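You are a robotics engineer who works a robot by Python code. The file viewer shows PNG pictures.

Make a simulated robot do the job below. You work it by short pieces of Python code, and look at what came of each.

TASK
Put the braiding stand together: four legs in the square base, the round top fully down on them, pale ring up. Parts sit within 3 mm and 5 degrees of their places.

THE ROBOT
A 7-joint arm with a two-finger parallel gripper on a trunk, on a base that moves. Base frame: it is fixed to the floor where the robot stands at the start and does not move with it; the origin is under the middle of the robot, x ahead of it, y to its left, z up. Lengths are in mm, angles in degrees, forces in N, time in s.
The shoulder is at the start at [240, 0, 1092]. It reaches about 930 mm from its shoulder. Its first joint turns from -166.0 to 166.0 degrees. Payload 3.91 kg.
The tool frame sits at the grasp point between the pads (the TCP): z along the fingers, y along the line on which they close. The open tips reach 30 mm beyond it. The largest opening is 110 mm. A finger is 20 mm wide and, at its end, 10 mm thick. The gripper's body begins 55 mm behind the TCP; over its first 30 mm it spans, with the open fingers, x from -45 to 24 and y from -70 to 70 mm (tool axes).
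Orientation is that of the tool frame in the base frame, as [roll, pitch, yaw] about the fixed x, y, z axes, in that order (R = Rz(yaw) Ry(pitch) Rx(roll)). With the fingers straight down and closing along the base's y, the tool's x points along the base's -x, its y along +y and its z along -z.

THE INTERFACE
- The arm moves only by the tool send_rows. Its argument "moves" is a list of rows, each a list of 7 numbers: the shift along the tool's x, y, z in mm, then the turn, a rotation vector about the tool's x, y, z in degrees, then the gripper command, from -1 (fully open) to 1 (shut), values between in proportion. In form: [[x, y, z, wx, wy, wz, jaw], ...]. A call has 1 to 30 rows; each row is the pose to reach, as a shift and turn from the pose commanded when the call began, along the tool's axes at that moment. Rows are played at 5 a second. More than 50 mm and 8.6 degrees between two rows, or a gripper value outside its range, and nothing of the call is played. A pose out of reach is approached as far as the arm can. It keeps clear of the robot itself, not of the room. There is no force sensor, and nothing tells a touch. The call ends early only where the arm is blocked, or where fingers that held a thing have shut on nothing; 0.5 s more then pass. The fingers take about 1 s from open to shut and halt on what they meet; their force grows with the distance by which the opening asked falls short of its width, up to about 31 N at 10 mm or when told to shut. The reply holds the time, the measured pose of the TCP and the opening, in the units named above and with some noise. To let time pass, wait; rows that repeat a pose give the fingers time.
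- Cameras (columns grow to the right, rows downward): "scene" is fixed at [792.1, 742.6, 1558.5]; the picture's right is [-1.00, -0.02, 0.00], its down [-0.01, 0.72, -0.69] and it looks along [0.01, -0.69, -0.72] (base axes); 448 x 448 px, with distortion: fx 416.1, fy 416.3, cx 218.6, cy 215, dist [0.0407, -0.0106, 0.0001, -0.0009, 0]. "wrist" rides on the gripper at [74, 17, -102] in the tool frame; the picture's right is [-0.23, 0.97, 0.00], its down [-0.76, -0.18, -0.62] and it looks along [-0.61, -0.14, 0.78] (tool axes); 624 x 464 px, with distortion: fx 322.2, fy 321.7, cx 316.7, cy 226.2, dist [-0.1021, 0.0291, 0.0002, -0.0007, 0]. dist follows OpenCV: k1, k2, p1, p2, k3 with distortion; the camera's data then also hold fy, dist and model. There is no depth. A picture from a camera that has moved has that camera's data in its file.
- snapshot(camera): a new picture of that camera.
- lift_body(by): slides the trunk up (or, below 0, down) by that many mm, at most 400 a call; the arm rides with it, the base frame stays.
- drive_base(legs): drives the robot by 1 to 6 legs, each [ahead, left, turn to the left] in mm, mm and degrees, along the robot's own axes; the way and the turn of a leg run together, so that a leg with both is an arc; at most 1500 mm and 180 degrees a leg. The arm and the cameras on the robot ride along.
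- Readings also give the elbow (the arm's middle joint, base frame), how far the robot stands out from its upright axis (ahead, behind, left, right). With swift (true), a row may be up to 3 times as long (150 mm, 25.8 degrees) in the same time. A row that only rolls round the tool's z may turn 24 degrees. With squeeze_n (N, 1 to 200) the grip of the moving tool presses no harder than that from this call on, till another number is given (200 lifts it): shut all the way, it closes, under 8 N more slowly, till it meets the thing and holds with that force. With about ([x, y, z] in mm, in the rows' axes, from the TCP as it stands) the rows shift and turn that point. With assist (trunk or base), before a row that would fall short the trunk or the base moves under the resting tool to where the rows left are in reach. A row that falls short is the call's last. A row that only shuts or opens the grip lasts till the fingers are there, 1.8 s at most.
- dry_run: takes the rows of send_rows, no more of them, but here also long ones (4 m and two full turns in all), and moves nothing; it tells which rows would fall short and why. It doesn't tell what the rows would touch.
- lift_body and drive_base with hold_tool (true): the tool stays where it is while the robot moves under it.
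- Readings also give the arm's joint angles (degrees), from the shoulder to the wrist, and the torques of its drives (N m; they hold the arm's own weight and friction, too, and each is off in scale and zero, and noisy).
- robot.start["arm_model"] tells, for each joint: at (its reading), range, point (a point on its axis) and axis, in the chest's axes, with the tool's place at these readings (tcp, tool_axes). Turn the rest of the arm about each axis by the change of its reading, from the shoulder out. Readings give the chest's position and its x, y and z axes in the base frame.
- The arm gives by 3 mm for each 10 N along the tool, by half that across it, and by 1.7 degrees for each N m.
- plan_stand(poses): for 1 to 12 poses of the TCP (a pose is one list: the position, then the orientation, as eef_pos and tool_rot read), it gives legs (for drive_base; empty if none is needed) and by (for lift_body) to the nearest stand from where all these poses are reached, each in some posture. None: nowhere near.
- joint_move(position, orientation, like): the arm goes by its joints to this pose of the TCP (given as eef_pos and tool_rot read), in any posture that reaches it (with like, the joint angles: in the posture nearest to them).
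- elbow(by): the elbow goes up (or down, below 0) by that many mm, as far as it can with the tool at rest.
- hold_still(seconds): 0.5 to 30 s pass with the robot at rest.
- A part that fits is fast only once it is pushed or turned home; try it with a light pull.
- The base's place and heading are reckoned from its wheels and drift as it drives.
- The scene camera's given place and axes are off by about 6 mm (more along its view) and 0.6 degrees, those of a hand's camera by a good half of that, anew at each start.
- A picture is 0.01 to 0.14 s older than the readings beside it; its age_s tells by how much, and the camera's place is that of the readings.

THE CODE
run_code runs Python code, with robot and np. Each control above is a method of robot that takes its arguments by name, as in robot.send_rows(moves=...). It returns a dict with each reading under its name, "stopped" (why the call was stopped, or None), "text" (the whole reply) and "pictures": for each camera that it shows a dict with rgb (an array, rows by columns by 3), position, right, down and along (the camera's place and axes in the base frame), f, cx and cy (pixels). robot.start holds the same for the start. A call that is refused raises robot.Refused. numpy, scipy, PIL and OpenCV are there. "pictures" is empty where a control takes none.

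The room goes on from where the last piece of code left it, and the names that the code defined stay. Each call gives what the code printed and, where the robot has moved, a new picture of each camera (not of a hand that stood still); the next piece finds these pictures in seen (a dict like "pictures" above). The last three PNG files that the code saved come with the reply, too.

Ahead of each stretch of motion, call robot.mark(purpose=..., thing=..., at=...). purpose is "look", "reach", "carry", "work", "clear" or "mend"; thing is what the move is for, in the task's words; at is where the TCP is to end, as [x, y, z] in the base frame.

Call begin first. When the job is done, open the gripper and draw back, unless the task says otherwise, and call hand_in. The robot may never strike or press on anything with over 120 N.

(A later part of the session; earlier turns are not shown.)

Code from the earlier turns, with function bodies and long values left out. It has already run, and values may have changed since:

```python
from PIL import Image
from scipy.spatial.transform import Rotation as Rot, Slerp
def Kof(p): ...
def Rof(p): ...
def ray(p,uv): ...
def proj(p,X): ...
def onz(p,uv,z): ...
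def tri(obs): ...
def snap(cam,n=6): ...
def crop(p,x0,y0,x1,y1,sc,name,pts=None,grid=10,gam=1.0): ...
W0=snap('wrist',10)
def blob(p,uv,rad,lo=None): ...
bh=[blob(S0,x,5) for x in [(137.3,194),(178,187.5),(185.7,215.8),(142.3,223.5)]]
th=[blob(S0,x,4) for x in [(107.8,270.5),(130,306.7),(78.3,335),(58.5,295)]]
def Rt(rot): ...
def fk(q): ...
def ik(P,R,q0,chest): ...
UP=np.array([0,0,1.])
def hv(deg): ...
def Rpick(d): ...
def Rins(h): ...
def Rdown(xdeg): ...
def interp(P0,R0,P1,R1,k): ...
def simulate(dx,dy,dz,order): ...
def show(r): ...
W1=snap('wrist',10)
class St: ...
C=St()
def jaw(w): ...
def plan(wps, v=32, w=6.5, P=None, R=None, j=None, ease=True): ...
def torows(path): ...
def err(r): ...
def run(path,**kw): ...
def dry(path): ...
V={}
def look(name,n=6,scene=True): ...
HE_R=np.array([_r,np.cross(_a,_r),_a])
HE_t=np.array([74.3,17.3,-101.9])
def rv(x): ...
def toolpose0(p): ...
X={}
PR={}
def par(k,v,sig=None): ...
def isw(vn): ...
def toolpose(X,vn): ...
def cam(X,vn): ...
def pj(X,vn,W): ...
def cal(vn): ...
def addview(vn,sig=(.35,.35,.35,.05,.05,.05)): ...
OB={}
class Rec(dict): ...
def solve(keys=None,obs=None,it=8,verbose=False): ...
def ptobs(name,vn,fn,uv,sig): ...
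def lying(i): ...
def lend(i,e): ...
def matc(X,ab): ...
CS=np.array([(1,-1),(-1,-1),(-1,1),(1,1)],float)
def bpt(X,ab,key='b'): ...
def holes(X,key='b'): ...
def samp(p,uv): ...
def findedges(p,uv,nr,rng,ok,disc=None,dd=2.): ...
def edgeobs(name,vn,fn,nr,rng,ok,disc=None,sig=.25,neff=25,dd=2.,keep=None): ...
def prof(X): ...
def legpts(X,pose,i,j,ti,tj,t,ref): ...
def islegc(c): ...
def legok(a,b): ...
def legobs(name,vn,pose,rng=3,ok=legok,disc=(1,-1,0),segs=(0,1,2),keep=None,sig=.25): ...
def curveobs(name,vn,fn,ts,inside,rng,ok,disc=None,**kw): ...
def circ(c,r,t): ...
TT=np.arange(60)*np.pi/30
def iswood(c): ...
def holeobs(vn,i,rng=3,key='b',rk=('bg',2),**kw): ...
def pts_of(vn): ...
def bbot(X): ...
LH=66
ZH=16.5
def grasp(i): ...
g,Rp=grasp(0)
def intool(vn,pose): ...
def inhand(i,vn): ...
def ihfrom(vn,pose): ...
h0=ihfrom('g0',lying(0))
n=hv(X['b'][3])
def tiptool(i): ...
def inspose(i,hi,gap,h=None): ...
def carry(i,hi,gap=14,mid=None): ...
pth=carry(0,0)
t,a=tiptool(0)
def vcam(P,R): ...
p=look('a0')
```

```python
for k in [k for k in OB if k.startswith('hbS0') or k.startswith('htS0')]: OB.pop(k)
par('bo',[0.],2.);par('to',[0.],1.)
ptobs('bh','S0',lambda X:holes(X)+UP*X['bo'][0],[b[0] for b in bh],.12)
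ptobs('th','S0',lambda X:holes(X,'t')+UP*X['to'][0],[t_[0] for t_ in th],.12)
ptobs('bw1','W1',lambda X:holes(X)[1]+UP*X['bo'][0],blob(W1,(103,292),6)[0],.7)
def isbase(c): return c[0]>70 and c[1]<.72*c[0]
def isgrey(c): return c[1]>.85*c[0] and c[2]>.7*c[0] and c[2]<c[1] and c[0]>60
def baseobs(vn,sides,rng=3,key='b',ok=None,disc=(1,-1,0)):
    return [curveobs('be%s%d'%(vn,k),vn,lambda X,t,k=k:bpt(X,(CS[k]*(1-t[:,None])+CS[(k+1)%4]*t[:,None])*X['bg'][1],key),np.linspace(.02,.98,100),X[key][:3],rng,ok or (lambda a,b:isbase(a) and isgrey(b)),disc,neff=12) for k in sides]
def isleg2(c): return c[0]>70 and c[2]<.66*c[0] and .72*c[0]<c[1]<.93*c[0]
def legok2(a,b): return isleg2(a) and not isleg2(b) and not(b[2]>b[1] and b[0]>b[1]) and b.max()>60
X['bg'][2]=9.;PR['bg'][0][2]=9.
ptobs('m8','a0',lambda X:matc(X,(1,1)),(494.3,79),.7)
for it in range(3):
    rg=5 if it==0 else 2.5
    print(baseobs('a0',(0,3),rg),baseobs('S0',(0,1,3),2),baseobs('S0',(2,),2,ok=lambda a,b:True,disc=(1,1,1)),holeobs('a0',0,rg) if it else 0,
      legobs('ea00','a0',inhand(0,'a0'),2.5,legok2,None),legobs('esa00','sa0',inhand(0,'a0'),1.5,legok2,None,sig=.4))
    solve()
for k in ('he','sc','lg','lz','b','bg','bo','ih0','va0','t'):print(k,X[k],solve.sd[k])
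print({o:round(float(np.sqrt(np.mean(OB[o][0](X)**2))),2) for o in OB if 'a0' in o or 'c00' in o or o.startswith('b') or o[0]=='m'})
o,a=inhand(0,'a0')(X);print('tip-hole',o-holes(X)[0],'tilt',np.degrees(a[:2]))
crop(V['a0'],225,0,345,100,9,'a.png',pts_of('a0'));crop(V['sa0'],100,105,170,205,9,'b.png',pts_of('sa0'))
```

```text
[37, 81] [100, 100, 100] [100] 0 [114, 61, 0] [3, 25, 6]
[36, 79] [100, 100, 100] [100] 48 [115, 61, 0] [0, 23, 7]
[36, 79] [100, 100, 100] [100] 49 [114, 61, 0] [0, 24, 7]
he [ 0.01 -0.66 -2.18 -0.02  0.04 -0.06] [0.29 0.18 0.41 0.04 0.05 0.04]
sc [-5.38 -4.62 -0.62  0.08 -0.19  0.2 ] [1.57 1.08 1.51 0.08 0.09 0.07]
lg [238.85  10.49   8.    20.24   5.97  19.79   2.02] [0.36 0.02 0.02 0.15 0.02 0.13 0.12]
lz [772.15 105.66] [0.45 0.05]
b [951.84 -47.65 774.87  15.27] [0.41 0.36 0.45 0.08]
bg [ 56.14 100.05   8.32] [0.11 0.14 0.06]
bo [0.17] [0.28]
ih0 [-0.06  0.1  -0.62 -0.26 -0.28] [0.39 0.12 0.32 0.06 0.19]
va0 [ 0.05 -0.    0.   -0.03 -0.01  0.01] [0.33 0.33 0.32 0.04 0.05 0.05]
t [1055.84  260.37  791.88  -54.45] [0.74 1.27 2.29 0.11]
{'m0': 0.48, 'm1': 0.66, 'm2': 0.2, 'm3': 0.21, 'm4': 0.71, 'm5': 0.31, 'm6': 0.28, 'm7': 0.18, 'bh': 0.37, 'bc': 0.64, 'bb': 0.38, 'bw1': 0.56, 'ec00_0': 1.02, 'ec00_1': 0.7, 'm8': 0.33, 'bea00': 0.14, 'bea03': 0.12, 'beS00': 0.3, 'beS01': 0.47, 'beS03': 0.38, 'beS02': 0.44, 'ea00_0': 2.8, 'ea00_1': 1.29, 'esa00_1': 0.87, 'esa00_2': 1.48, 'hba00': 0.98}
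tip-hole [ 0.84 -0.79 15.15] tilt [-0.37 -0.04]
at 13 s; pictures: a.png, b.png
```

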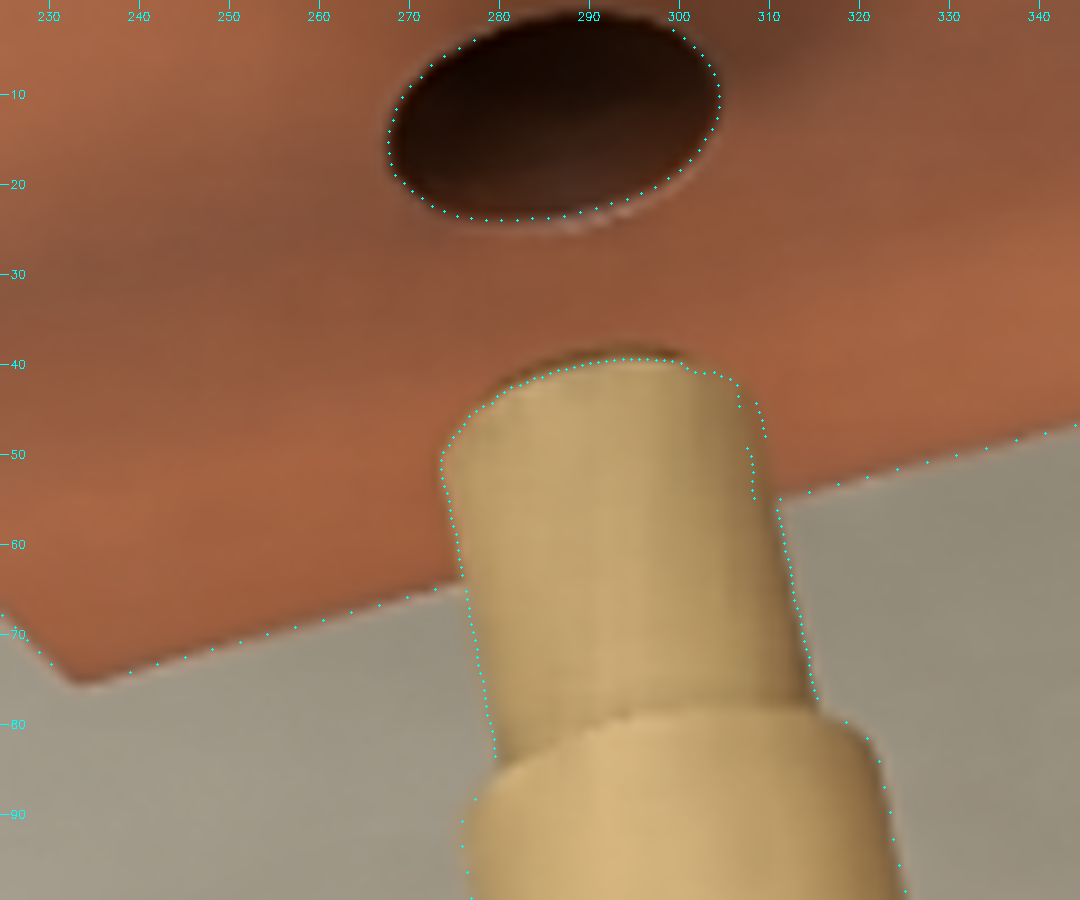

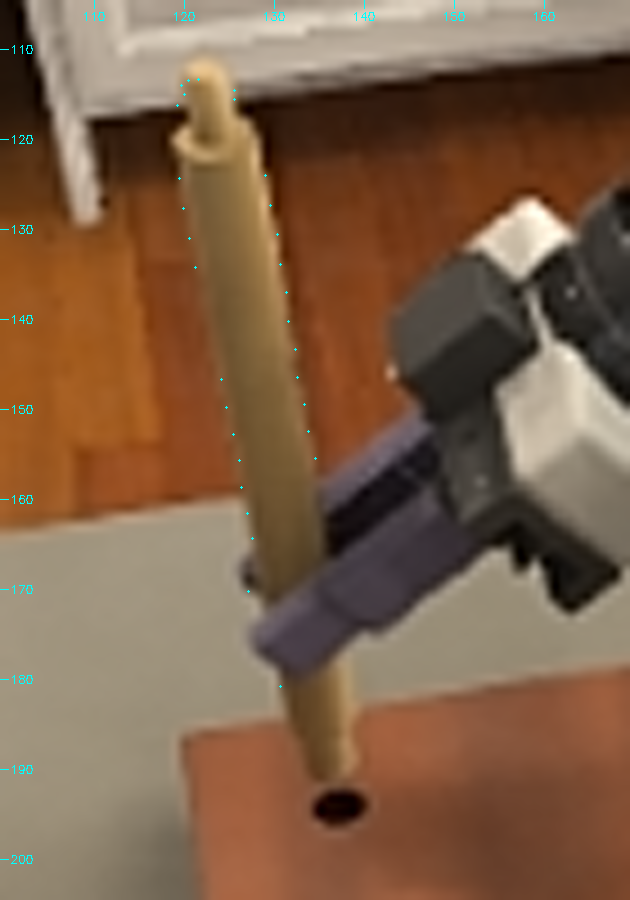

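```python
def jac(q):
    p0,r0,_=fk(q);J=[]
    for i in range(7):
        d=q.copy();d[i]+=.01;p,r,_=fk(d);J.append(np.r_[(p-p0)/1000,Rot.from_matrix(r@r0.T).as_rotvec()]/np.radians(.01))
    return np.array(J)
def force(r,ref):
    J=jac(np.array(r['joint angles']));dt=np.array(r['joint torques'])-np.array(ref['joint torques'])
    return np.linalg.lstsq(J[:,:3],dt,rcond=None)[0]
def aligned(i,hi,vn):
    o,a=inhand(i,vn)(X);Q=Rot.from_rotvec(np.cross(a,UP)).as_matrix();P,R=V[vn]['cmd']
    return holes(X)[hi]+Q@(P-o),Q@R     # command that puts the tip at the mouth
Pm,Rm=aligned(0,0,'a0');ref=C.last
r=run([(Pm+UP*z,Rm,1.) for z in (10,5,1.5,-2,-6,-10)]);F=force(r,ref);print('F',F)
p=look('i0')
if not r['stopped'] and np.linalg.norm(F)<12:
    r=run([(Pm+UP*z,Rm,1.) for z in (-14,-18,-20.5)]);print('F',force(r,ref));p=look('j0')
crop(p,225,0,365,140,7,'a.png')
```

```text
stopped: None | {'clock': 14.2, 'eef_pos': [1008.3, -89.6, 840.4], 'tool_rot': [179.3, 53.5, -165.4], 'width': 19.6, 'joint angles': [-42.8, 73.8, 98.4, 109.7, -18.4, -83.8, -87.7], 'joint torques': [-0.92, 11.55, -12.04, 2.89, 1.09, 0.05, -0.01], 'elbow': [685.5, 188.5, 986.8], 'robot x, y, heading': [169.5, -18.7, -0.4], 'chest position': [309.3, -20.7, 1091.5]}
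cmd [1008.04  -89.55  840.88] meas-cmd [ 0.26 -0.05 -0.48] [ 0.14  0.26 -0.15]
F [-1.22  0.19 -0.73]
cam in cmd tool [  73.01   15.86 -101.58] [-0.6033, -0.1463, 0.784]
stopped: None | {'clock': 15.3, 'eef_pos': [1008.3, -89.7, 830.6], 'tool_rot': [179.4, 53.6, -165.3], 'width': 19.6, 'joint angles': [-42.7, 73.5, 99.6, 109.2, -17.5, -83.1, -88.6], 'joint torques': [-0.51, 11.27, -11.29, 2.72, 0.86, -0.01, 0.01], 'elbow': [685.4, 189.3, 984.0], 'robot x, y, heading': [169.4, -18.7, -0.4], 'chest position': [309.1, -20.7, 1091.5]}
cmd [1008.04  -89.55  830.38] meas-cmd [ 0.26 -0.15  0.22] [ 0.11  0.15 -0.13]
F [-0.79 -0.25 -2.13]
cam in cmd tool [  72.87   15.6  -102.41] [-0.6049, -0.1446, 0.7831]
at 15 s; pictures: scene, wrist, a.png
```

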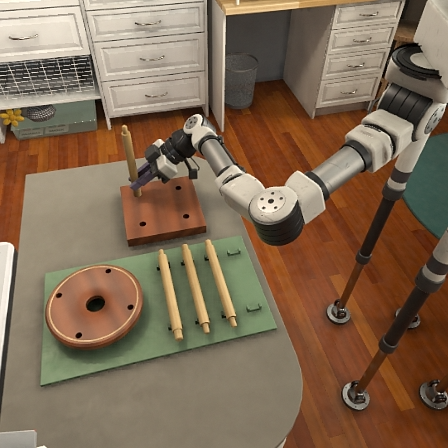

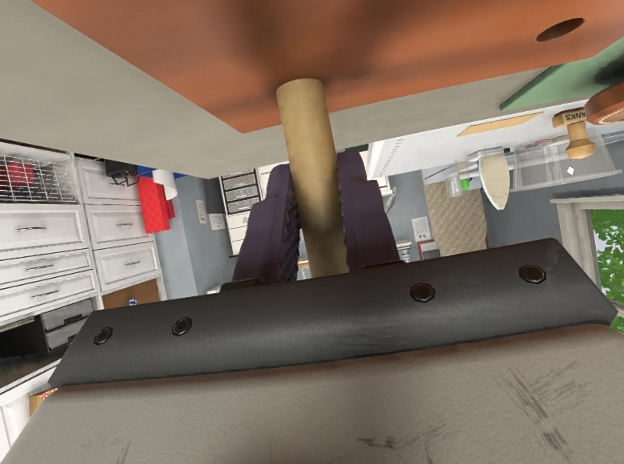

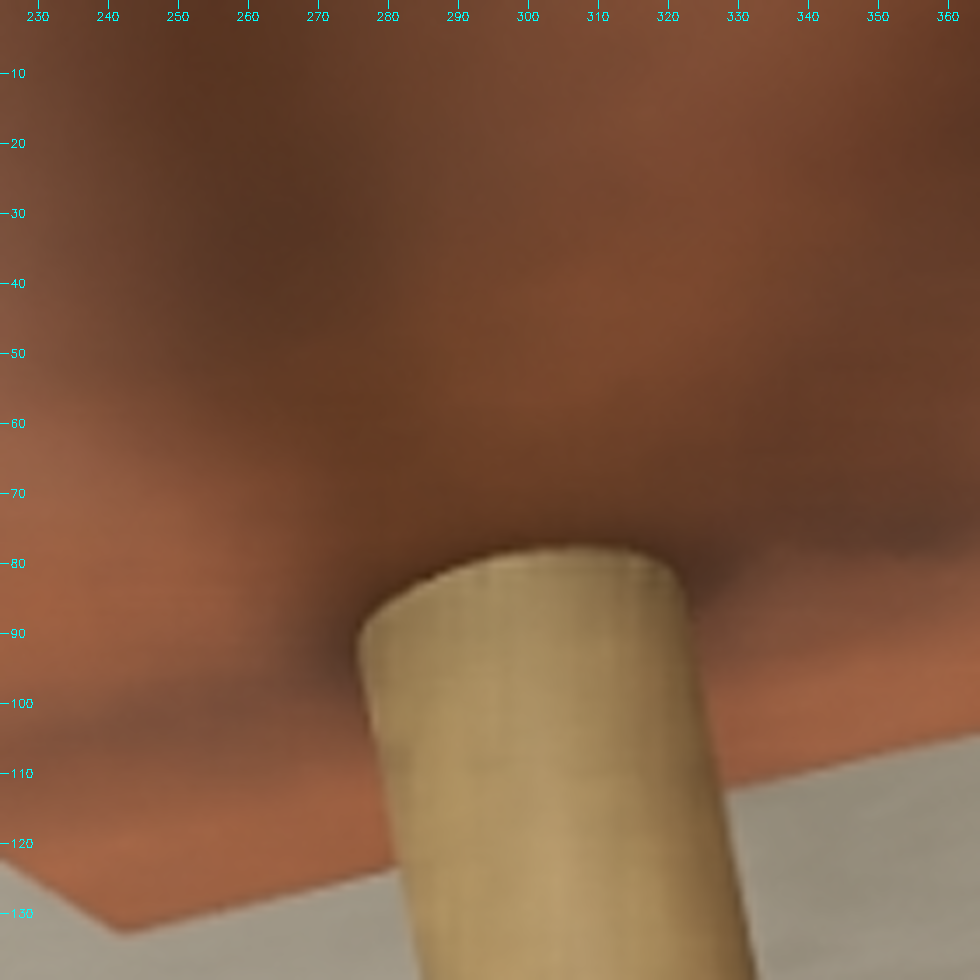

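```python
for vn in ('i0','j0'): addview(vn)
for it in range(2):
    for vn in ('i0','j0'): print(baseobs(vn,(0,3),4),holeobs(vn,3,4),end=' ')
    solve()
for k in ('he','b','bg','ih0','vi0','vj0'):print(k,X[k],solve.sd[k])
o,a=inhand(0,'j0')(X);print('tip-hole',o-holes(X)[0],'tilt',np.degrees(a[:2]))
robot.mark(purpose='work',thing='the first leg',at=(Pm-UP*20.5).tolist())
r=run([(Pm+UP*z,Rm,1.) for z in (-23,-25.5)]);print('F',force(r,ref));p=look('k0')
r=run([(Pm+UP*z,Rm,1.) for z in (-21,-18)]);print('F',force(r,ref));p=look('q0')
Image.fromarray(np.hstack([crop(V[v],230,55,340,145,4,None) for v in('j0','k0','q0')])).save('a.png')
```

```text
[56, 85] 36 [64, 85] 60 [56, 85] 37 [64, 85] 60 he [ 0.02 -0.69 -2.23 -0.03  0.02 -0.03] [0.27 0.17 0.34 0.03 0.05 0.03]
b [952.08 -47.69 774.67  15.3 ] [0.32 0.25 0.36 0.06]
bg [ 56.07 100.09   8.3 ] [0.09 0.13 0.04]
ih0 [ 0.01  0.09 -0.61 -0.27 -0.2 ] [0.38 0.12 0.32 0.06 0.18]
vi0 [-0.14 -0.01 -0.01 -0.01  0.02  0.01] [0.24 0.21 0.2  0.04 0.04 0.04]
vj0 [ 0.11 -0.06  0.13 -0.03 -0.02  0.  ] [0.24 0.22 0.2  0.04 0.04 0.04]
tip-hole [  0.32  -0.02 -19.88] tilt [ 0.2  -0.03]
stopped: None | {'clock': 15.9, 'eef_pos': [1007.8, -89.7, 830.5], 'tool_rot': [179.7, 54.1, -165.0], 'width': 19.6, 'joint angles': [-42.8, 73.2, 99.7, 109.2, -16.8, -83.0, -88.8], 'joint torques': [-0.29, 7.45, -5.24, 1.3, -0.89, 0.09, -0.02], 'elbow': [684.3, 186.7, 984.4], 'robot x, y, heading': [169.5, -18.7, -0.4], 'chest position': [308.4, -20.6, 1091.8]}
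cmd [1008.04  -89.55  825.38] meas-cmd [-0.24 -0.15  5.12] [ 0.06 -0.38 -0.07]
F [ -0.26  -0.32 -14.26]
cam in cmd tool [  68.35   16.26 -104.87] [-0.6112, -0.1413, 0.7788]
stopped: None | {'clock': 16.7, 'eef_pos': [1008.4, -90.1, 832.2], 'tool_rot': [179.3, 53.4, -165.3], 'width': 19.6, 'joint angles': [-42.8, 73.4, 99.2, 109.3, -17.7, -83.3, -88.2], 'joint torques': [-0.21, 12.36, -12.77, 3.45, 0.98, -0.12, 0.08], 'elbow': [686.0, 187.0, 983.1], 'robot x, y, heading': [169.4, -18.7, -0.4], 'chest position': [309.3, -20.7, 1091.3]}
cmd [1008.04  -89.55  832.88] meas-cmd [ 0.36 -0.55 -0.68] [ 0.11  0.36 -0.05]
F [-2.06 -0.52  1.43]
cam in cmd tool [  72.51   15.05 -101.58] [-0.6037, -0.1452, 0.7839]
at 17 s; pictures: scene, wrist, a.png
```

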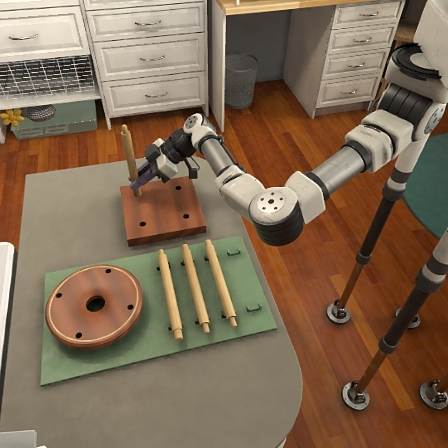

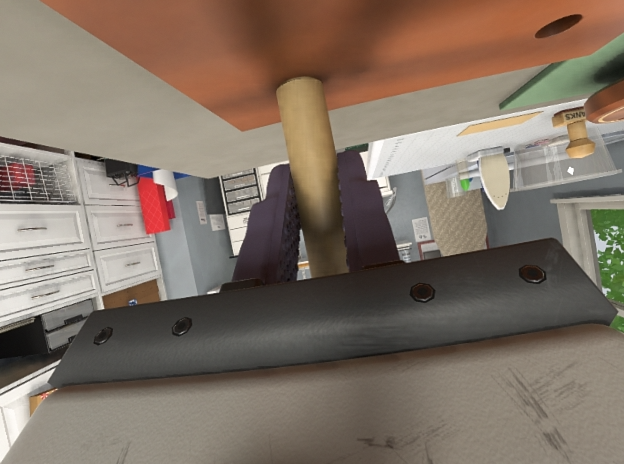

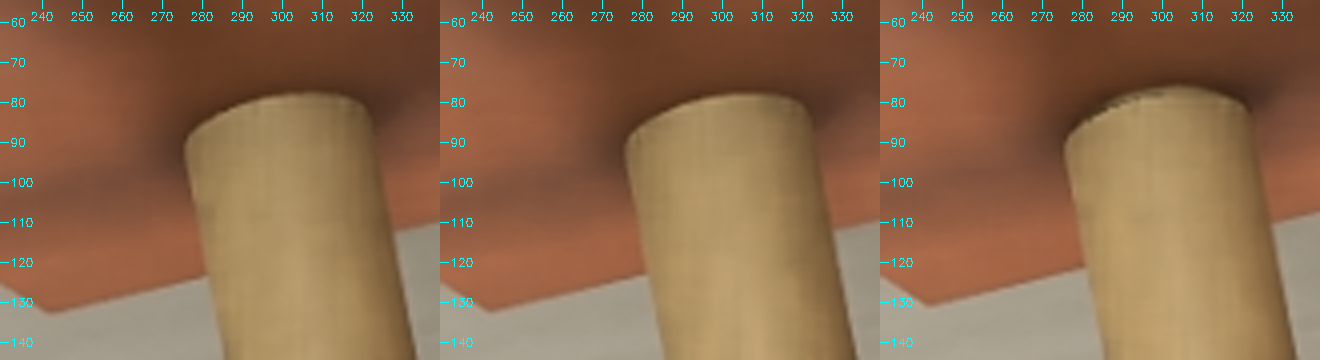

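```python
r=run([(Pm+UP*z,Rm,1.) for z in (-22,-27.5)]);print('F',force(r,ref))
def toleg(i):
    g,Rp=grasp(i);return g,Rp,g-35*Rp[:,2]+UP*30
back=Pm-UP*21-55*Rm[:,2]
robot.mark(purpose='clear',thing='the first leg',at=back.tolist())
r=run([(Pm-UP*21,Rm,1.),(Pm-UP*21,Rm,jaw(46))])
g,Rp,pre=toleg(1)
pth=plan([(back,Rm,jaw(46)),(pre,Rp,jaw(46))],v=30,w=7.5);d_=dry(pth+[(g,Rp,jaw(46))])
if 'every row' in d_['text']:
    robot.mark(purpose='reach',thing='the second leg',at=g.tolist())
    r=run(pth);p=look('p1');addview('p1')
```

```text
stopped: None | {'clock': 17.6, 'eef_pos': [1007.5, -90.9, 830.7], 'tool_rot': [179.9, 54.3, -164.9], 'width': 19.6, 'joint angles': [-42.9, 72.8, 99.6, 109.2, -16.3, -83.1, -88.6], 'joint torques': [0.11, 6.72, -3.02, 1.88, -1.46, 0.05, -0.11], 'elbow': [684.3, 186.2, 980.9], 'robot x, y, heading': [169.4, -18.7, -0.4], 'chest position': [309.5, -20.7, 1092.9]}
cmd [1008.04  -89.55  823.38] meas-cmd [-0.54 -1.35  7.32] [ 0.   -0.6  -0.13]
F [ -3.39  -0.4  -16.37]
stopped: None | {'clock': 18.5, 'eef_pos': [1007.2, -90.5, 829.2], 'tool_rot': [179.5, 53.6, -165.1], 'width': 45.4, 'joint angles': [-42.7, 73.4, 99.9, 109.2, -17.2, -83.0, -88.9], 'joint torques': [-0.35, 12.23, -12.34, 2.66, 0.91, -0.07, 0.1], 'elbow': [685.8, 187.7, 985.8], 'robot x, y, heading': [169.4, -18.7, -0.4], 'chest position': [310.3, -18.7, 1093.4]}
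cmd [1008.04  -89.55  829.88] meas-cmd [-0.84 -0.95 -0.68] [ 0.05  0.14 -0.01]
every row is in reach
stopped: None | {'clock': 23.0, 'eef_pos': [799.0, 164.9, 844.2], 'tool_rot': [-180.0, -35.9, -74.2], 'width': 45.4, 'joint angles': [-93.1, 52.4, 74.1, 109.5, -90.6, -98.8, -119.3], 'joint torques': [-0.01, 10.37, -9.0, 5.04, -0.49, 0.19, -0.05], 'elbow': [426.7, 272.9, 881.9], 'robot x, y, heading': [169.5, -18.7, -0.4], 'chest position': [310.4, -18.8, 1093.4]}
cmd [797.92 165.4  843.85] meas-cmd [ 1.08 -0.5   0.35] [0.1  0.03 0.1 ]
cam in cmd tool [  74.03   17.37 -100.66] [-0.6097, -0.1415, 0.7799]
at 23 s; pictures: scene, wrist
```

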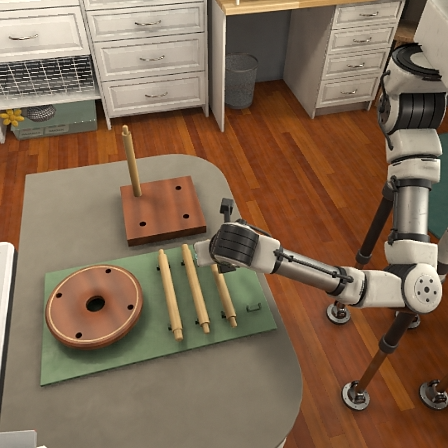

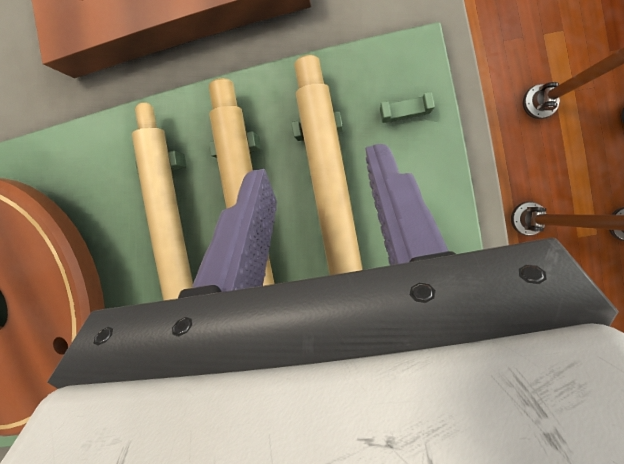

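```python
def rms(sub): return {o:round(float(np.sqrt(np.mean(OB[o][0](X)**2))),2) for o in OB if sub in o}
ptobs('m9','p1',lambda X:matc(X,(0,1)),(440.5,23),.8)
for it in range(3):
    for i in (1,2,3): legobs('ep1%d'%i,'p1',lying(i),rng=5 if it==0 else 3)
    solve()
for k in ('he','lg','lz','l1','l2','l3','b','vp1'):print(k,X[k],solve.sd[k])
print(rms('p1'))
def godown(i,vn):
    g,Rp=grasp(i);P,R=toolpose(X,vn);off=(P-V[vn]['cmd'][0])*.6
    r=run(plan([(g-off-10*Rp[:,2]+UP*14,Rp,C.j),(g-off,Rp,C.j)],v=24))
    v='g%d'%i;p=look(v,scene=False);addview(v)
    for it in range(2):
        for k in range(i,4): legobs('e%s%d'%(v,k),v,lying(k),rng=5 if it==0 else 3)
        solve()
    h0=ihfrom(v,lying(i));print('in hand before',h0,rms(v));return h0
def grip(i,h0):
    r=run([(C.P,C.R,1.)]);v='c%d'%i;p=look(v,scene=False);addview(v)
    par('ih%d'%i,[h0[0],0,h0[2],-.2,h0[4]],[.5,.4,.5,.2,.5])
    for it in range(2):
        legobs('e%s%d'%(v,i),v,inhand(i,v),rng=5 if it==0 else 3);solve(['ih%d'%i],[o for o in OB if o.startswith('e'+v)])
    print('in hand after',X['ih%d'%i],rms(v))
h0=godown(1,'p1')
if abs(h0[:3]).max()<2: grip(1,h0);pth=carry(1,3,gap=12);dry(pth)
```

```text
he [-0.2  -0.61 -2.5  -0.04  0.07 -0.03] [0.21 0.15 0.29 0.03 0.04 0.03]
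lg [239.03  10.5    8.    20.23   5.97  19.82   1.98] [0.32 0.02 0.02 0.13 0.01 0.12 0.11]
lz [772.11 105.68] [0.42 0.04]
l1 [791.72 187.33] [0.17 0.19]
l2 [847.5  202.93] [0.21 0.19]
l3 [903.28 218.9 ] [0.27 0.21]
b [952.   -47.76 774.97  15.27] [0.3  0.23 0.27 0.06]
vp1 [-0.    0.19  0.29 -0.01 -0.03 -0.01] [0.21 0.3  0.22 0.05 0.05 0.03]
{'ep11_0': 0.73, 'ep11_1': 0.53, 'ep12_0': 0.58, 'ep12_1': 0.43, 'ep13_1': 0.48, 'ep13_2': 0.72}
stopped: None | {'clock': 24.5, 'eef_pos': [802.3, 144.3, 785.1], 'tool_rot': [-180.0, -36.1, -74.2], 'width': 45.4, 'joint angles': [-94.8, 47.6, 80.5, 108.5, -84.4, -95.1, -116.2], 'joint torques': [-0.5, 9.01, -8.92, 5.9, -0.48, 0.14, -0.02], 'elbow': [421.5, 250.6, 853.6], 'robot x, y, heading': [169.5, -18.7, -0.4], 'chest position': [310.3, -18.7, 1092.9]}
cmd [803.23 145.21 785.52] meas-cmd [-0.93 -0.91 -0.42] [-0.1  -0.03  0.12]
cam in cmd tool [  75.27   16.58 -102.14] [-0.6076, -0.1411, 0.7816]
in hand before [ 0.15 -0.65 -0.25  0.08 -0.  ] {'eg11_0': 0.69, 'eg11_1': 0.61, 'eg12_0': 0.67, 'eg12_1': 0.36, 'eg13_1': 0.43, 'eg13_2': 0.95}
stopped: None | {'clock': 25.2, 'eef_pos': [802.7, 144.5, 785.1], 'tool_rot': [-180.0, -36.1, -74.2], 'width': 19.6, 'joint angles': [-94.8, 47.6, 80.4, 108.4, -84.4, -95.1, -116.2], 'joint torques': [-0.13, 9.02, -7.99, 5.23, -0.77, -0.07, 0.04], 'elbow': [421.5, 250.6, 853.6], 'robot x, y, heading': [169.5, -18.7, -0.4], 'chest position': [310.4, -20.6, 1094.0]}
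cmd [803.23 145.21 785.52] meas-cmd [-0.53 -0.71 -0.42] [-0.1  -0.03  0.12]
cam in cmd tool [  75.24   16.36 -102.17] [-0.6074, -0.1421, 0.7816]
in hand after [-0.06  0.06 -0.2   0.13 -0.11] {'ec11_0': 0.62, 'ec11_1': 0.68}
every row is in reach
at 25 s; pictures: scene, wrist
```

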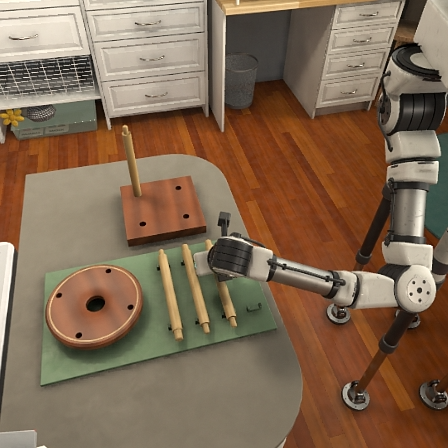

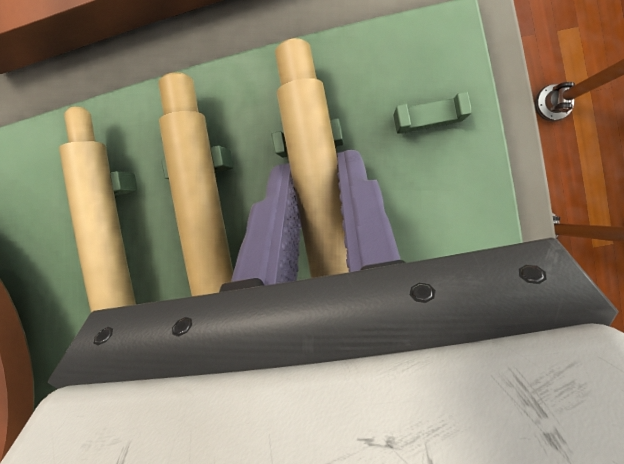

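```python
def measure_over(i,hi,sides,others=()):
    v='a%d'%i;p=look(v);addview(v);key='b%d'%i
    # the base may have slid: own pose, tied loosely to the first
    par(key,X['b'],[3,3,.05,1.5]);obs=[]
    for it in range(3):
        rg=5 if it==0 else 2.5
        c=[baseobs(v,sides,rg,key),holeobs(v,hi,rg,key),legobs('e%s%d'%(v,i),v,inhand(i,v),2.5,legok2,None,segs=(1,)),legobs('es%s%d'%(v,i),'s'+v,inhand(i,v),1.5,legok2,None,sig=.4),baseobs('s'+v,(0,1,3),2,key)]
        obs=[o for o in OB if v in o or o.startswith('ec%d'%i)]
        solve([key,'ih%d'%i,'v'+v],obs)
    print(c,rms(v));print('base moved',X[key]-X['b'],'ih',X['ih%d'%i],'v',X['v'+v])
    o,a=inhand(i,v)(X);hh=holes(X,key)[hi];print('tip-hole',o-hh,'tilt',np.degrees(a[:2]))
    Q=Rot.from_rotvec(.7*np.cross(a,UP)).as_matrix();P,R=V[v]['cmd']
    crop(p,225,0,365,110,7,'a.png',np.vstack([pts_of(v),pj(X,v,circ(hh,8.3,TT))]))
    return hh+Q@(P-o),Q@R
robot.mark(purpose='carry',thing='the second leg',at=inspose(1,3,-20.4)[0].tolist())
r=run(pth);Pm,Rm=measure_over(1,3,(2,3))
```

```text
stopped: None | {'clock': 29.7, 'eef_pos': [979.3, 16.8, 862.6], 'tool_rot': [-179.9, 53.7, -164.2], 'width': 19.6, 'joint angles': [-60.4, 79.0, 100.9, 119.5, -21.4, -76.5, -85.0], 'joint torques': [0.03, 11.57, -12.73, 2.85, 0.96, -0.05, 0.07], 'elbow': [614.6, 268.2, 1017.4], 'robot x, y, heading': [169.5, -18.7, -0.4], 'chest position': [310.4, -20.6, 1093.8]}
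cmd [978.57  17.54 863.06] meas-cmd [ 0.73 -0.74 -0.46] [0.02 0.2  0.41]
cam in cmd tool [  73.88   14.69 -101.25] [-0.6054, -0.1372, 0.784]
[[19, 79], 60, [66], [0, 22, 6], [20, 49, 100]] {'bea12': 0.37, 'bea13': 0.18, 'hb1a13': 0.99, 'ea11_1': 0.73, 'esa11_1': 1.02, 'esa11_2': 1.04, 'besa10': 0.49, 'besa11': 0.37, 'besa13': 0.41}
base moved [ 0.02 -0.63  0.02  0.08] ih [ 0.21  0.06 -0.27  0.09  0.05] v [-0.02 -0.46 -0.42 -0.01  0.01 -0.  ]
tip-hole [ 0.93 -1.05 11.04] tilt [0.33 0.05]
at 30 s; pictures: scene, wrist, a.png
```

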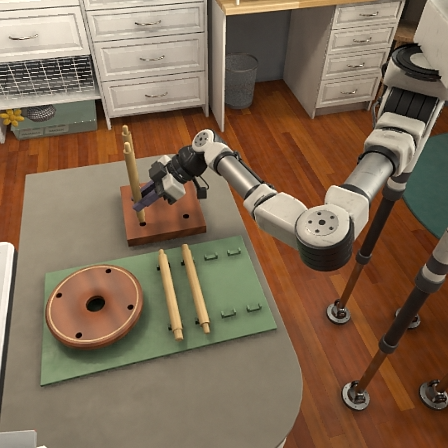

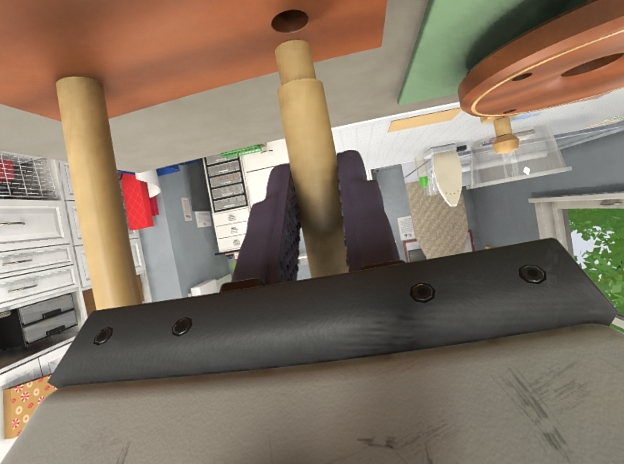

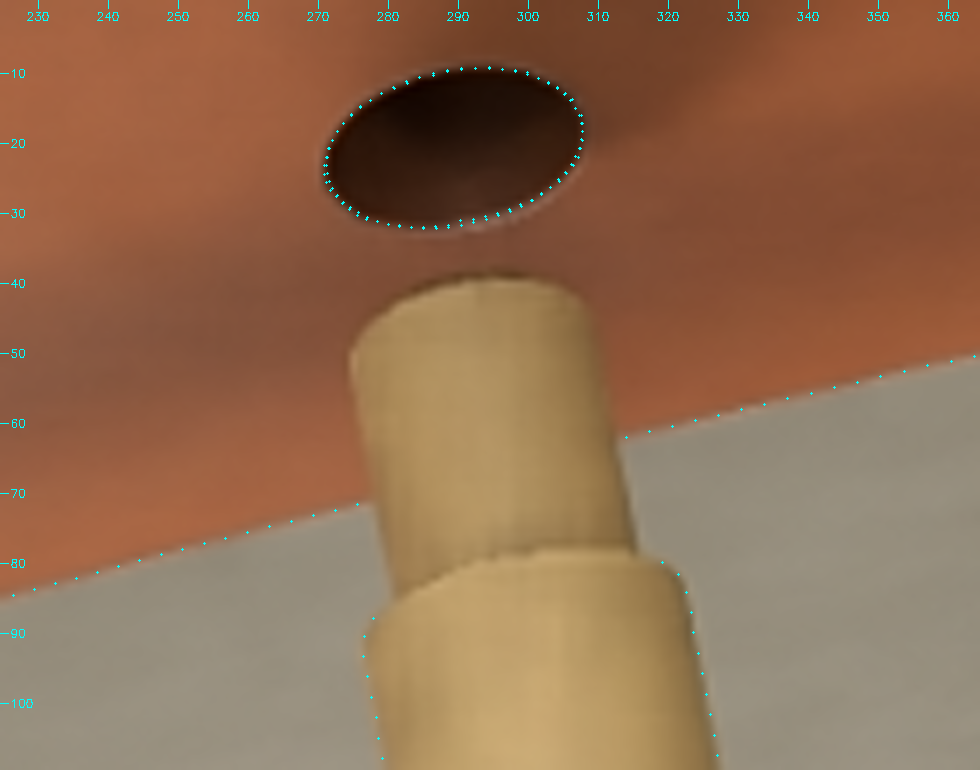

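```python
def insert(i,name):
    ref=C.last
    r=run([(Pm+UP*z,Rm,1.) for z in (6,2,-1.5,-5,-10)]);F=force(r,ref);print('F',F)
    if r['stopped'] or np.linalg.norm(F)>9 or err(r)[0][2]>3: return False
    robot.mark(purpose='work',thing=name,at=(Pm-UP*20.5).tolist())
    r=run([(Pm+UP*z,Rm,1.) for z in (-15,-20,-23,-25.5)]);print('F',force(r,ref))
    v='k%d'%i;p=look(v);addview(v);key='b%d'%i
    for it in range(2):
        baseobs(v,(0,2,3),4,key);legobs('e%s%d'%(v,i),v,inhand(i,v),2.5,legok2,None,segs=(1,));solve(['v'+v],[o for o in OB if v in o])
    o,a=inhand(i,v)(X);print(rms(v),'tip - holes',(o-holes(X,key)).round(1).tolist(),'tilt',np.degrees(a[:2]))
    crop(p,225,20,365,140,5,'a.png');return o[2]-X[key][2]<-19
ok=insert(1,'the second leg');print(ok)
```

```text
stopped: None | {'clock': 31.0, 'eef_pos': [977.3, 16.8, 842.1], 'tool_rot': [-179.5, 54.2, -164.1], 'width': 19.6, 'joint angles': [-60.9, 76.9, 103.1, 118.7, -18.1, -75.3, -85.7], 'joint torques': [0.12, 10.73, -11.86, 2.75, 1.12, -0.01, 0.03], 'elbow': [609.3, 267.4, 1003.4], 'robot x, y, heading': [169.5, -18.7, -0.4], 'chest position': [310.3, -20.6, 1093.8]}
cmd [977.33  18.54 841.96] meas-cmd [-0.03 -1.74  0.14] [-0.11 -0.11  0.18]
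F [ 0.3  -0.29 -1.94]
stopped: None | {'clock': 32.0, 'eef_pos': [976.8, 17.7, 831.6], 'tool_rot': [-179.4, 54.5, -164.1], 'width': 19.6, 'joint angles': [-60.8, 76.4, 104.7, 118.0, -16.2, -74.4, -86.8], 'joint torques': [0.37, 8.32, -5.68, 0.76, -0.57, -0.08, -0.1], 'elbow': [608.0, 267.6, 1001.6], 'robot x, y, heading': [169.4, -18.7, -0.4], 'chest position': [309.5, -21.2, 1092.0]}
cmd [977.33  18.54 826.46] meas-cmd [-0.53 -0.84  5.14] [-0.08 -0.42  0.1 ]
F [  2.25   0.16 -14.48]
cam in cmd tool [  70.49   16.16 -103.4 ] [-0.6134, -0.1388, 0.7775]
{'bek10': 0.33, 'bek12': 0.44, 'bek13': 0.23, 'ek11_1': 1.97} tip - holes [[-29.5, 108.7, -19.9], [78.6, 138.4, -19.9], [108.3, 30.3, -19.9], [0.2, 0.6, -19.9]] tilt [-0.53  0.11]
True
at 32 s; pictures: scene, wrist, a.png
```

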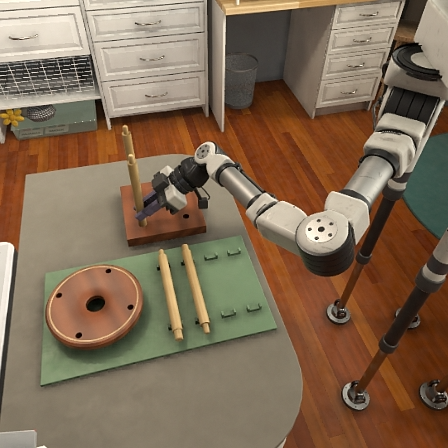

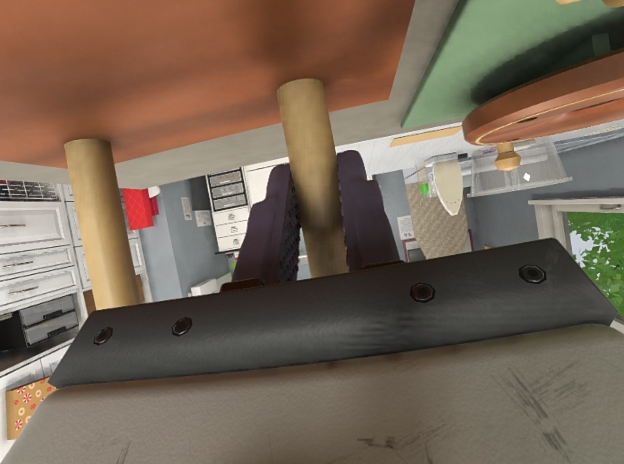

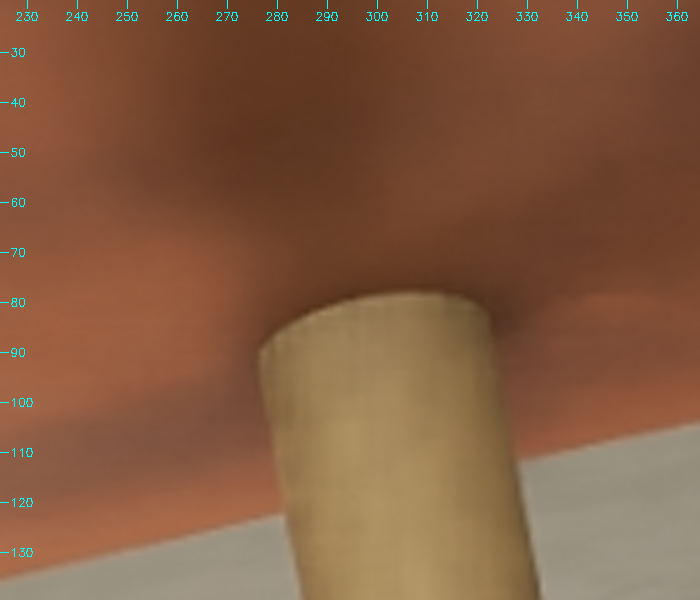

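```python
def boxpts(x,y,z,k=5): return np.array(np.meshgrid(np.linspace(*x,k),np.linspace(*y,k+2),np.linspace(*z,k))).reshape(3,-1).T
def handpts(w):
    return np.vstack([boxpts((-10,10),(w/2,w/2+14),(-55,30)),boxpts((-10,10),(-w/2-14,-w/2),(-55,30)),boxpts((-25,25),(-70,70),(-100,-55)),boxpts((-47,0),(-20,20),(-110,-70)),boxpts((60,98),(0,36),(-128,-90)),boxpts((-40,40),(-40,40),(-240,-100))])
def clearance(path,stand,held=None):
    best=(1e9,None);low=1e9
    for k,(P,R,j) in enumerate(path):
        pts=handpts(max(20,55*(1-j)))
        if held is not None: t,a=tiptool(held);pts=np.vstack([pts,t+np.linspace(0,239,12)[:,None]*a])
        W=P+pts@R.T;low=min(low,W[:,2].min())
        for h in holes(X)[list(stand)]:
            d=np.hypot(np.linalg.norm(W[:,:2]-h[:2],axis=1),np.maximum(0,W[:,2]-h[2]-219)).min()-10.5
            if d<best[0]: best=(round(d,1),k)
    print('clearance to standing legs',best,'lowest',round(low,1));return best[0]
def release_and_reach(name,i,nname,stand):
    back=Pm-UP*21-55*Rm[:,2];g,Rp,pre=toleg(i)
    pth=plan([(back,Rm,jaw(46)),(pre,Rp,jaw(46)),(g,Rp,jaw(46))],v=28,w=7.5,P=Pm-UP*21,j=jaw(46))
    rel=[(Pm-UP*21,Rm,1.),(Pm-UP*21,Rm,jaw(46))]
    assert clearance(pth,stand)>9;clearance(pth[4:],stand)
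    assert 'every row' in dry(rel+pth)['text']
    robot.mark(purpose='clear',thing=name,at=back.tolist());run(rel)
    robot.mark(purpose='reach',thing=nname,at=g.tolist());r=run(pth)
    v='g%d'%i;p=look(v);addview(v)
    for it in range(2):
        for k in range(i,4): legobs('e%s%d'%(v,k),v,lying(k),rng=5 if it==0 else 3)
        solve()
    h0=ihfrom(v,lying(i));print('in hand before',h0,rms(v));return h0
h0=release_and_reach('the second leg',2,'the third leg',(0,3))
if abs(h0[:3]).max()<2: grip(2,h0);pth=carry(2,1,gap=12);clearance(pth,(0,3),2);dry(pth)
```

```text
clearance to standing legs (np.float64(11.8), 0) lowest 755.3
clearance to standing legs (np.float64(33.4), 0) lowest 755.3
every row is in reach
stopped: None | {'clock': 32.9, 'eef_pos': [977.4, 17.3, 830.5], 'tool_rot': [-179.7, 54.1, -164.3], 'width': 45.4, 'joint angles': [-60.8, 76.5, 104.5, 118.0, -16.8, -74.6, -86.5], 'joint torques': [-0.58, 10.85, -11.86, 2.84, 0.89, 0.0, 0.06], 'elbow': [610.4, 264.5, 999.9], 'robot x, y, heading': [169.4, -18.7, -0.4], 'chest position': [309.9, -20.9, 1092.0]}
cmd [977.33  18.54 830.96] meas-cmd [ 0.07 -1.24 -0.46] [-0.02  0.02  0.14]
stopped: None | {'clock': 37.7, 'eef_pos': [859.2, 160.1, 783.5], 'tool_rot': [-179.8, -36.2, -74.5], 'width': 45.4, 'joint angles': [-83.8, 50.4, 74.2, 96.8, -85.1, -93.5, -113.1], 'joint torques': [-0.47, 10.87, -9.37, 5.92, -0.57, 0.21, -0.02], 'elbow': [476.7, 257.3, 868.0], 'robot x, y, heading': [169.5, -18.7, -0.4], 'chest position': [310.0, -20.9, 1091.8]}
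cmd [859.44 160.55 785.44] meas-cmd [-0.24 -0.45 -1.94] [-0.15 -0.21 -0.06]
cam in cmd tool [  73.74   17.03 -101.75] [-0.6038, -0.1459, 0.7837]
in hand before [ 0.14  0.27  0.41 -0.12 -0.2 ] {'eg22_0': 0.74, 'eg22_1': 0.53, 'eg23_1': 0.42, 'eg23_2': 0.72}
stopped: None | {'clock': 38.9, 'eef_pos': [859.1, 160.1, 783.5], 'tool_rot': [180.0, -36.1, -74.4], 'width': 19.5, 'joint angles': [-83.7, 50.5, 74.2, 96.8, -85.1, -93.7, -113.3], 'joint torques': [-0.33, 11.51, -9.8, 5.89, -0.61, 0.13, -0.05], 'elbow': [473.2, 258.4, 871.1], 'robot x, y, heading': [169.5, -18.7, -0.4], 'chest position': [310.0, -20.9, 1091.8]}
cmd [859.44 160.55 785.44] meas-cmd [-0.34 -0.45 -1.94] [-0.1  -0.03 -0.07]
cam in cmd tool [  74.39   15.93 -101.77] [-0.6055, -0.1424, 0.783]
in hand after [ 0.04  0.    0.31 -0.14 -0.24] {'ec22_0': 0.71, 'ec22_1': 0.58}
clearance to standing legs (np.float64(55.9), 9) lowest 770.6
every row is in reach
at 39 s; pictures: scene, wrist
```

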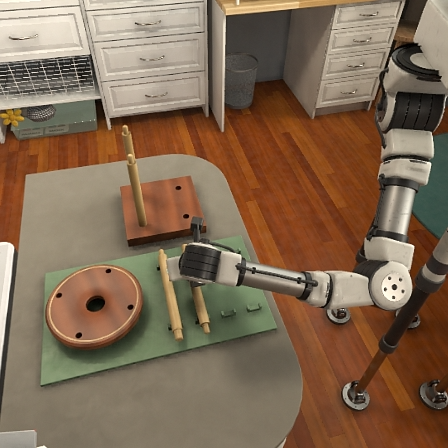

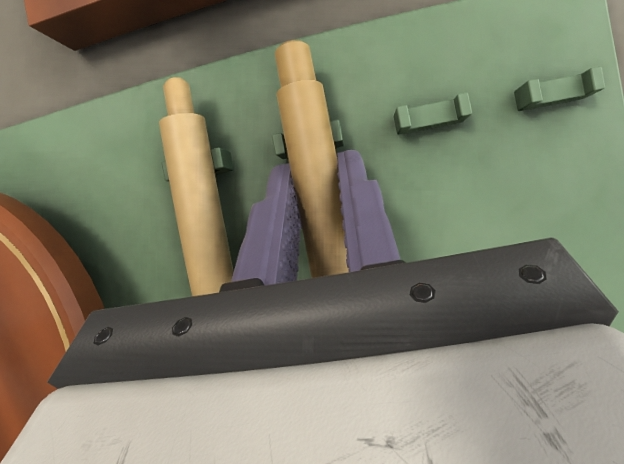

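```python
robot.mark(purpose='carry',thing='the third leg',at=inspose(2,1,-20.4)[0].tolist())
r=run(pth);Pm,Rm=measure_over(2,1,(0,2,3))
```

```text
stopped: None | {'clock': 43.4, 'eef_pos': [899.7, -121.0, 861.2], 'tool_rot': [179.9, 53.8, -164.8], 'width': 19.5, 'joint angles': [-41.3, 83.5, 105.7, 128.3, -23.1, -96.6, -105.0], 'joint torques': [0.33, 10.62, -11.5, 1.94, 0.96, -0.15, 0.03], 'elbow': [702.3, 189.5, 1045.1], 'robot x, y, heading': [169.5, -18.7, -0.4], 'chest position': [310.0, -20.9, 1091.9]}
cmd [ 899.93 -120.21  862.31] meas-cmd [-0.23 -0.79 -1.11] [-0.07 -0.06 -0.03]
cam in cmd tool [  74.05   15.91 -100.79] [-0.6086, -0.1419, 0.7807]
[[97, 56, 60], 60, [44], [0, 20, 7], [72, 100, 100]] {'bea20': 0.24, 'bea22': 0.29, 'bea23': 0.25, 'hb2a21': 1.07, 'ea22_1': 1.51, 'esa22_1': 0.58, 'esa22_2': 2.33, 'besa20': 0.36, 'besa21': 0.44, 'besa23': 0.3}
base moved [-0.11  0.1  -0.   -0.01] ih [ 0.48  0.06  0.19 -0.26  0.03] v [-0.14 -0.02 -0.18 -0.01 -0.03  0.  ]
tip-hole [ 0.87 -1.21 11.06] tilt [0.11 0.24]
at 43 s; pictures: scene, wrist, a.png
```

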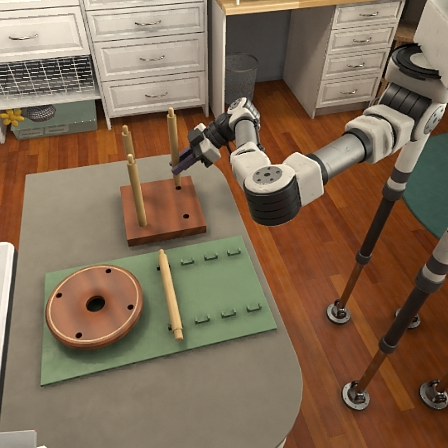

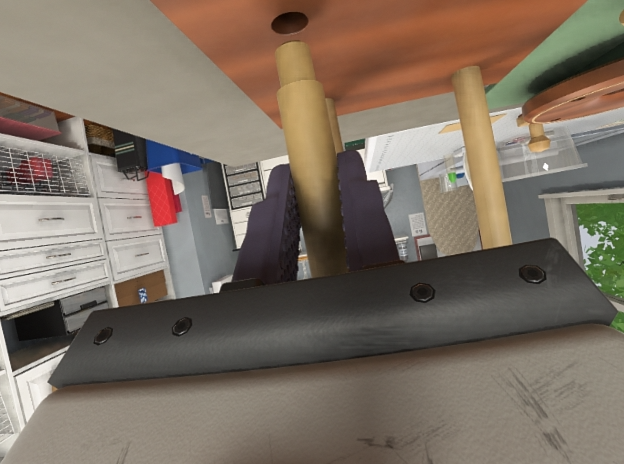

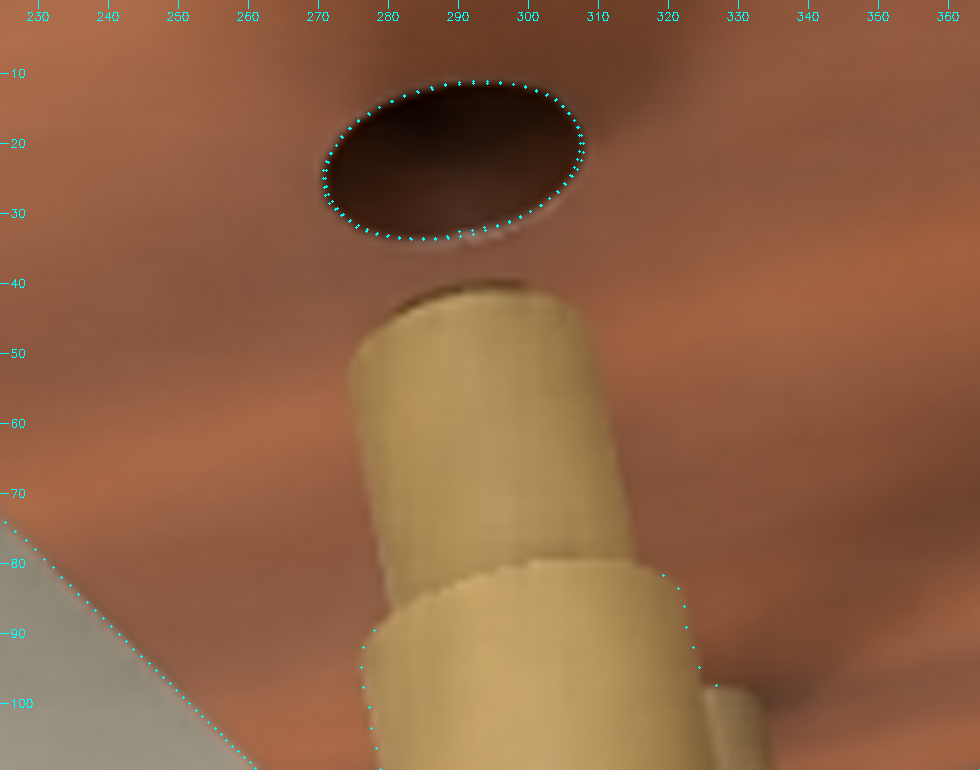

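```python
ok=insert(2,'the third leg');print(ok)
back=Pm-UP*21-55*Rm[:,2];g,Rp,pre=toleg(3)
pth=plan([(back,Rm,jaw(46)),(pre,Rp,jaw(46)),(g,Rp,jaw(46))],v=28,w=7.5,P=Pm-UP*21,j=jaw(46))
clearance(pth[4:],(0,1,3))
def discclear(path):
    m=1e9
    for P,R,j in path:
        W=P+handpts(46)@R.T
        m=min(m,np.hypot(np.maximum(0,np.linalg.norm(W[:,:2]-X['t'][:2],axis=1)-102),np.maximum(0,W[:,2]-795)).min())
    return m
print(discclear(pth))
```

```text
stopped: None | {'clock': 44.7, 'eef_pos': [898.8, -120.2, 840.7], 'tool_rot': [-180.0, 53.8, -164.7], 'width': 19.5, 'joint angles': [-41.2, 82.4, 108.7, 127.4, -20.6, -95.4, -106.4], 'joint torques': [-0.84, 10.66, -10.91, 2.58, 1.13, -0.18, 0.0], 'elbow': [697.8, 186.6, 1033.5], 'robot x, y, heading': [169.5, -18.7, -0.4], 'chest position': [310.0, -20.9, 1092.3]}
cmd [ 898.96 -119.22  841.22] meas-cmd [-0.16 -0.98 -0.52] [-0.29  0.01 -0.01]
F [-2.91  2.31  0.85]
stopped: None | {'clock': 45.9, 'eef_pos': [899.2, -120.1, 829.3], 'tool_rot': [180.0, 54.2, -164.7], 'width': 19.5, 'joint angles': [-40.8, 81.9, 110.2, 126.6, -19.1, -95.0, -107.3], 'joint torques': [0.48, 7.91, -5.39, 2.44, -0.94, 0.33, -0.14], 'elbow': [700.5, 185.5, 1033.1], 'robot x, y, heading': [169.4, -18.7, -0.4], 'chest position': [308.8, -19.9, 1091.0]}
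cmd [ 898.96 -119.22  825.72] meas-cmd [ 0.24 -0.88  3.58] [-0.19 -0.38 -0.01]
F [ -4.39   1.46 -10.51]
cam in cmd tool [  70.21   15.53 -104.53] [-0.6118, -0.1387, 0.7787]
{'bek20': 0.42, 'bek22': 0.46, 'bek23': 0.28, 'ek22_1': 2.37} tip - holes [[-108.2, -29.5, -19.8], [0.1, 0.0, -19.8], [29.7, -108.2, -19.8], [-78.6, -137.8, -19.8]] tilt [-0.25  0.15]
True
clearance to standing legs (np.float64(15.6), 1) lowest 755.0
19.910548404450196
at 46 s; pictures: scene, wrist, a.png
```

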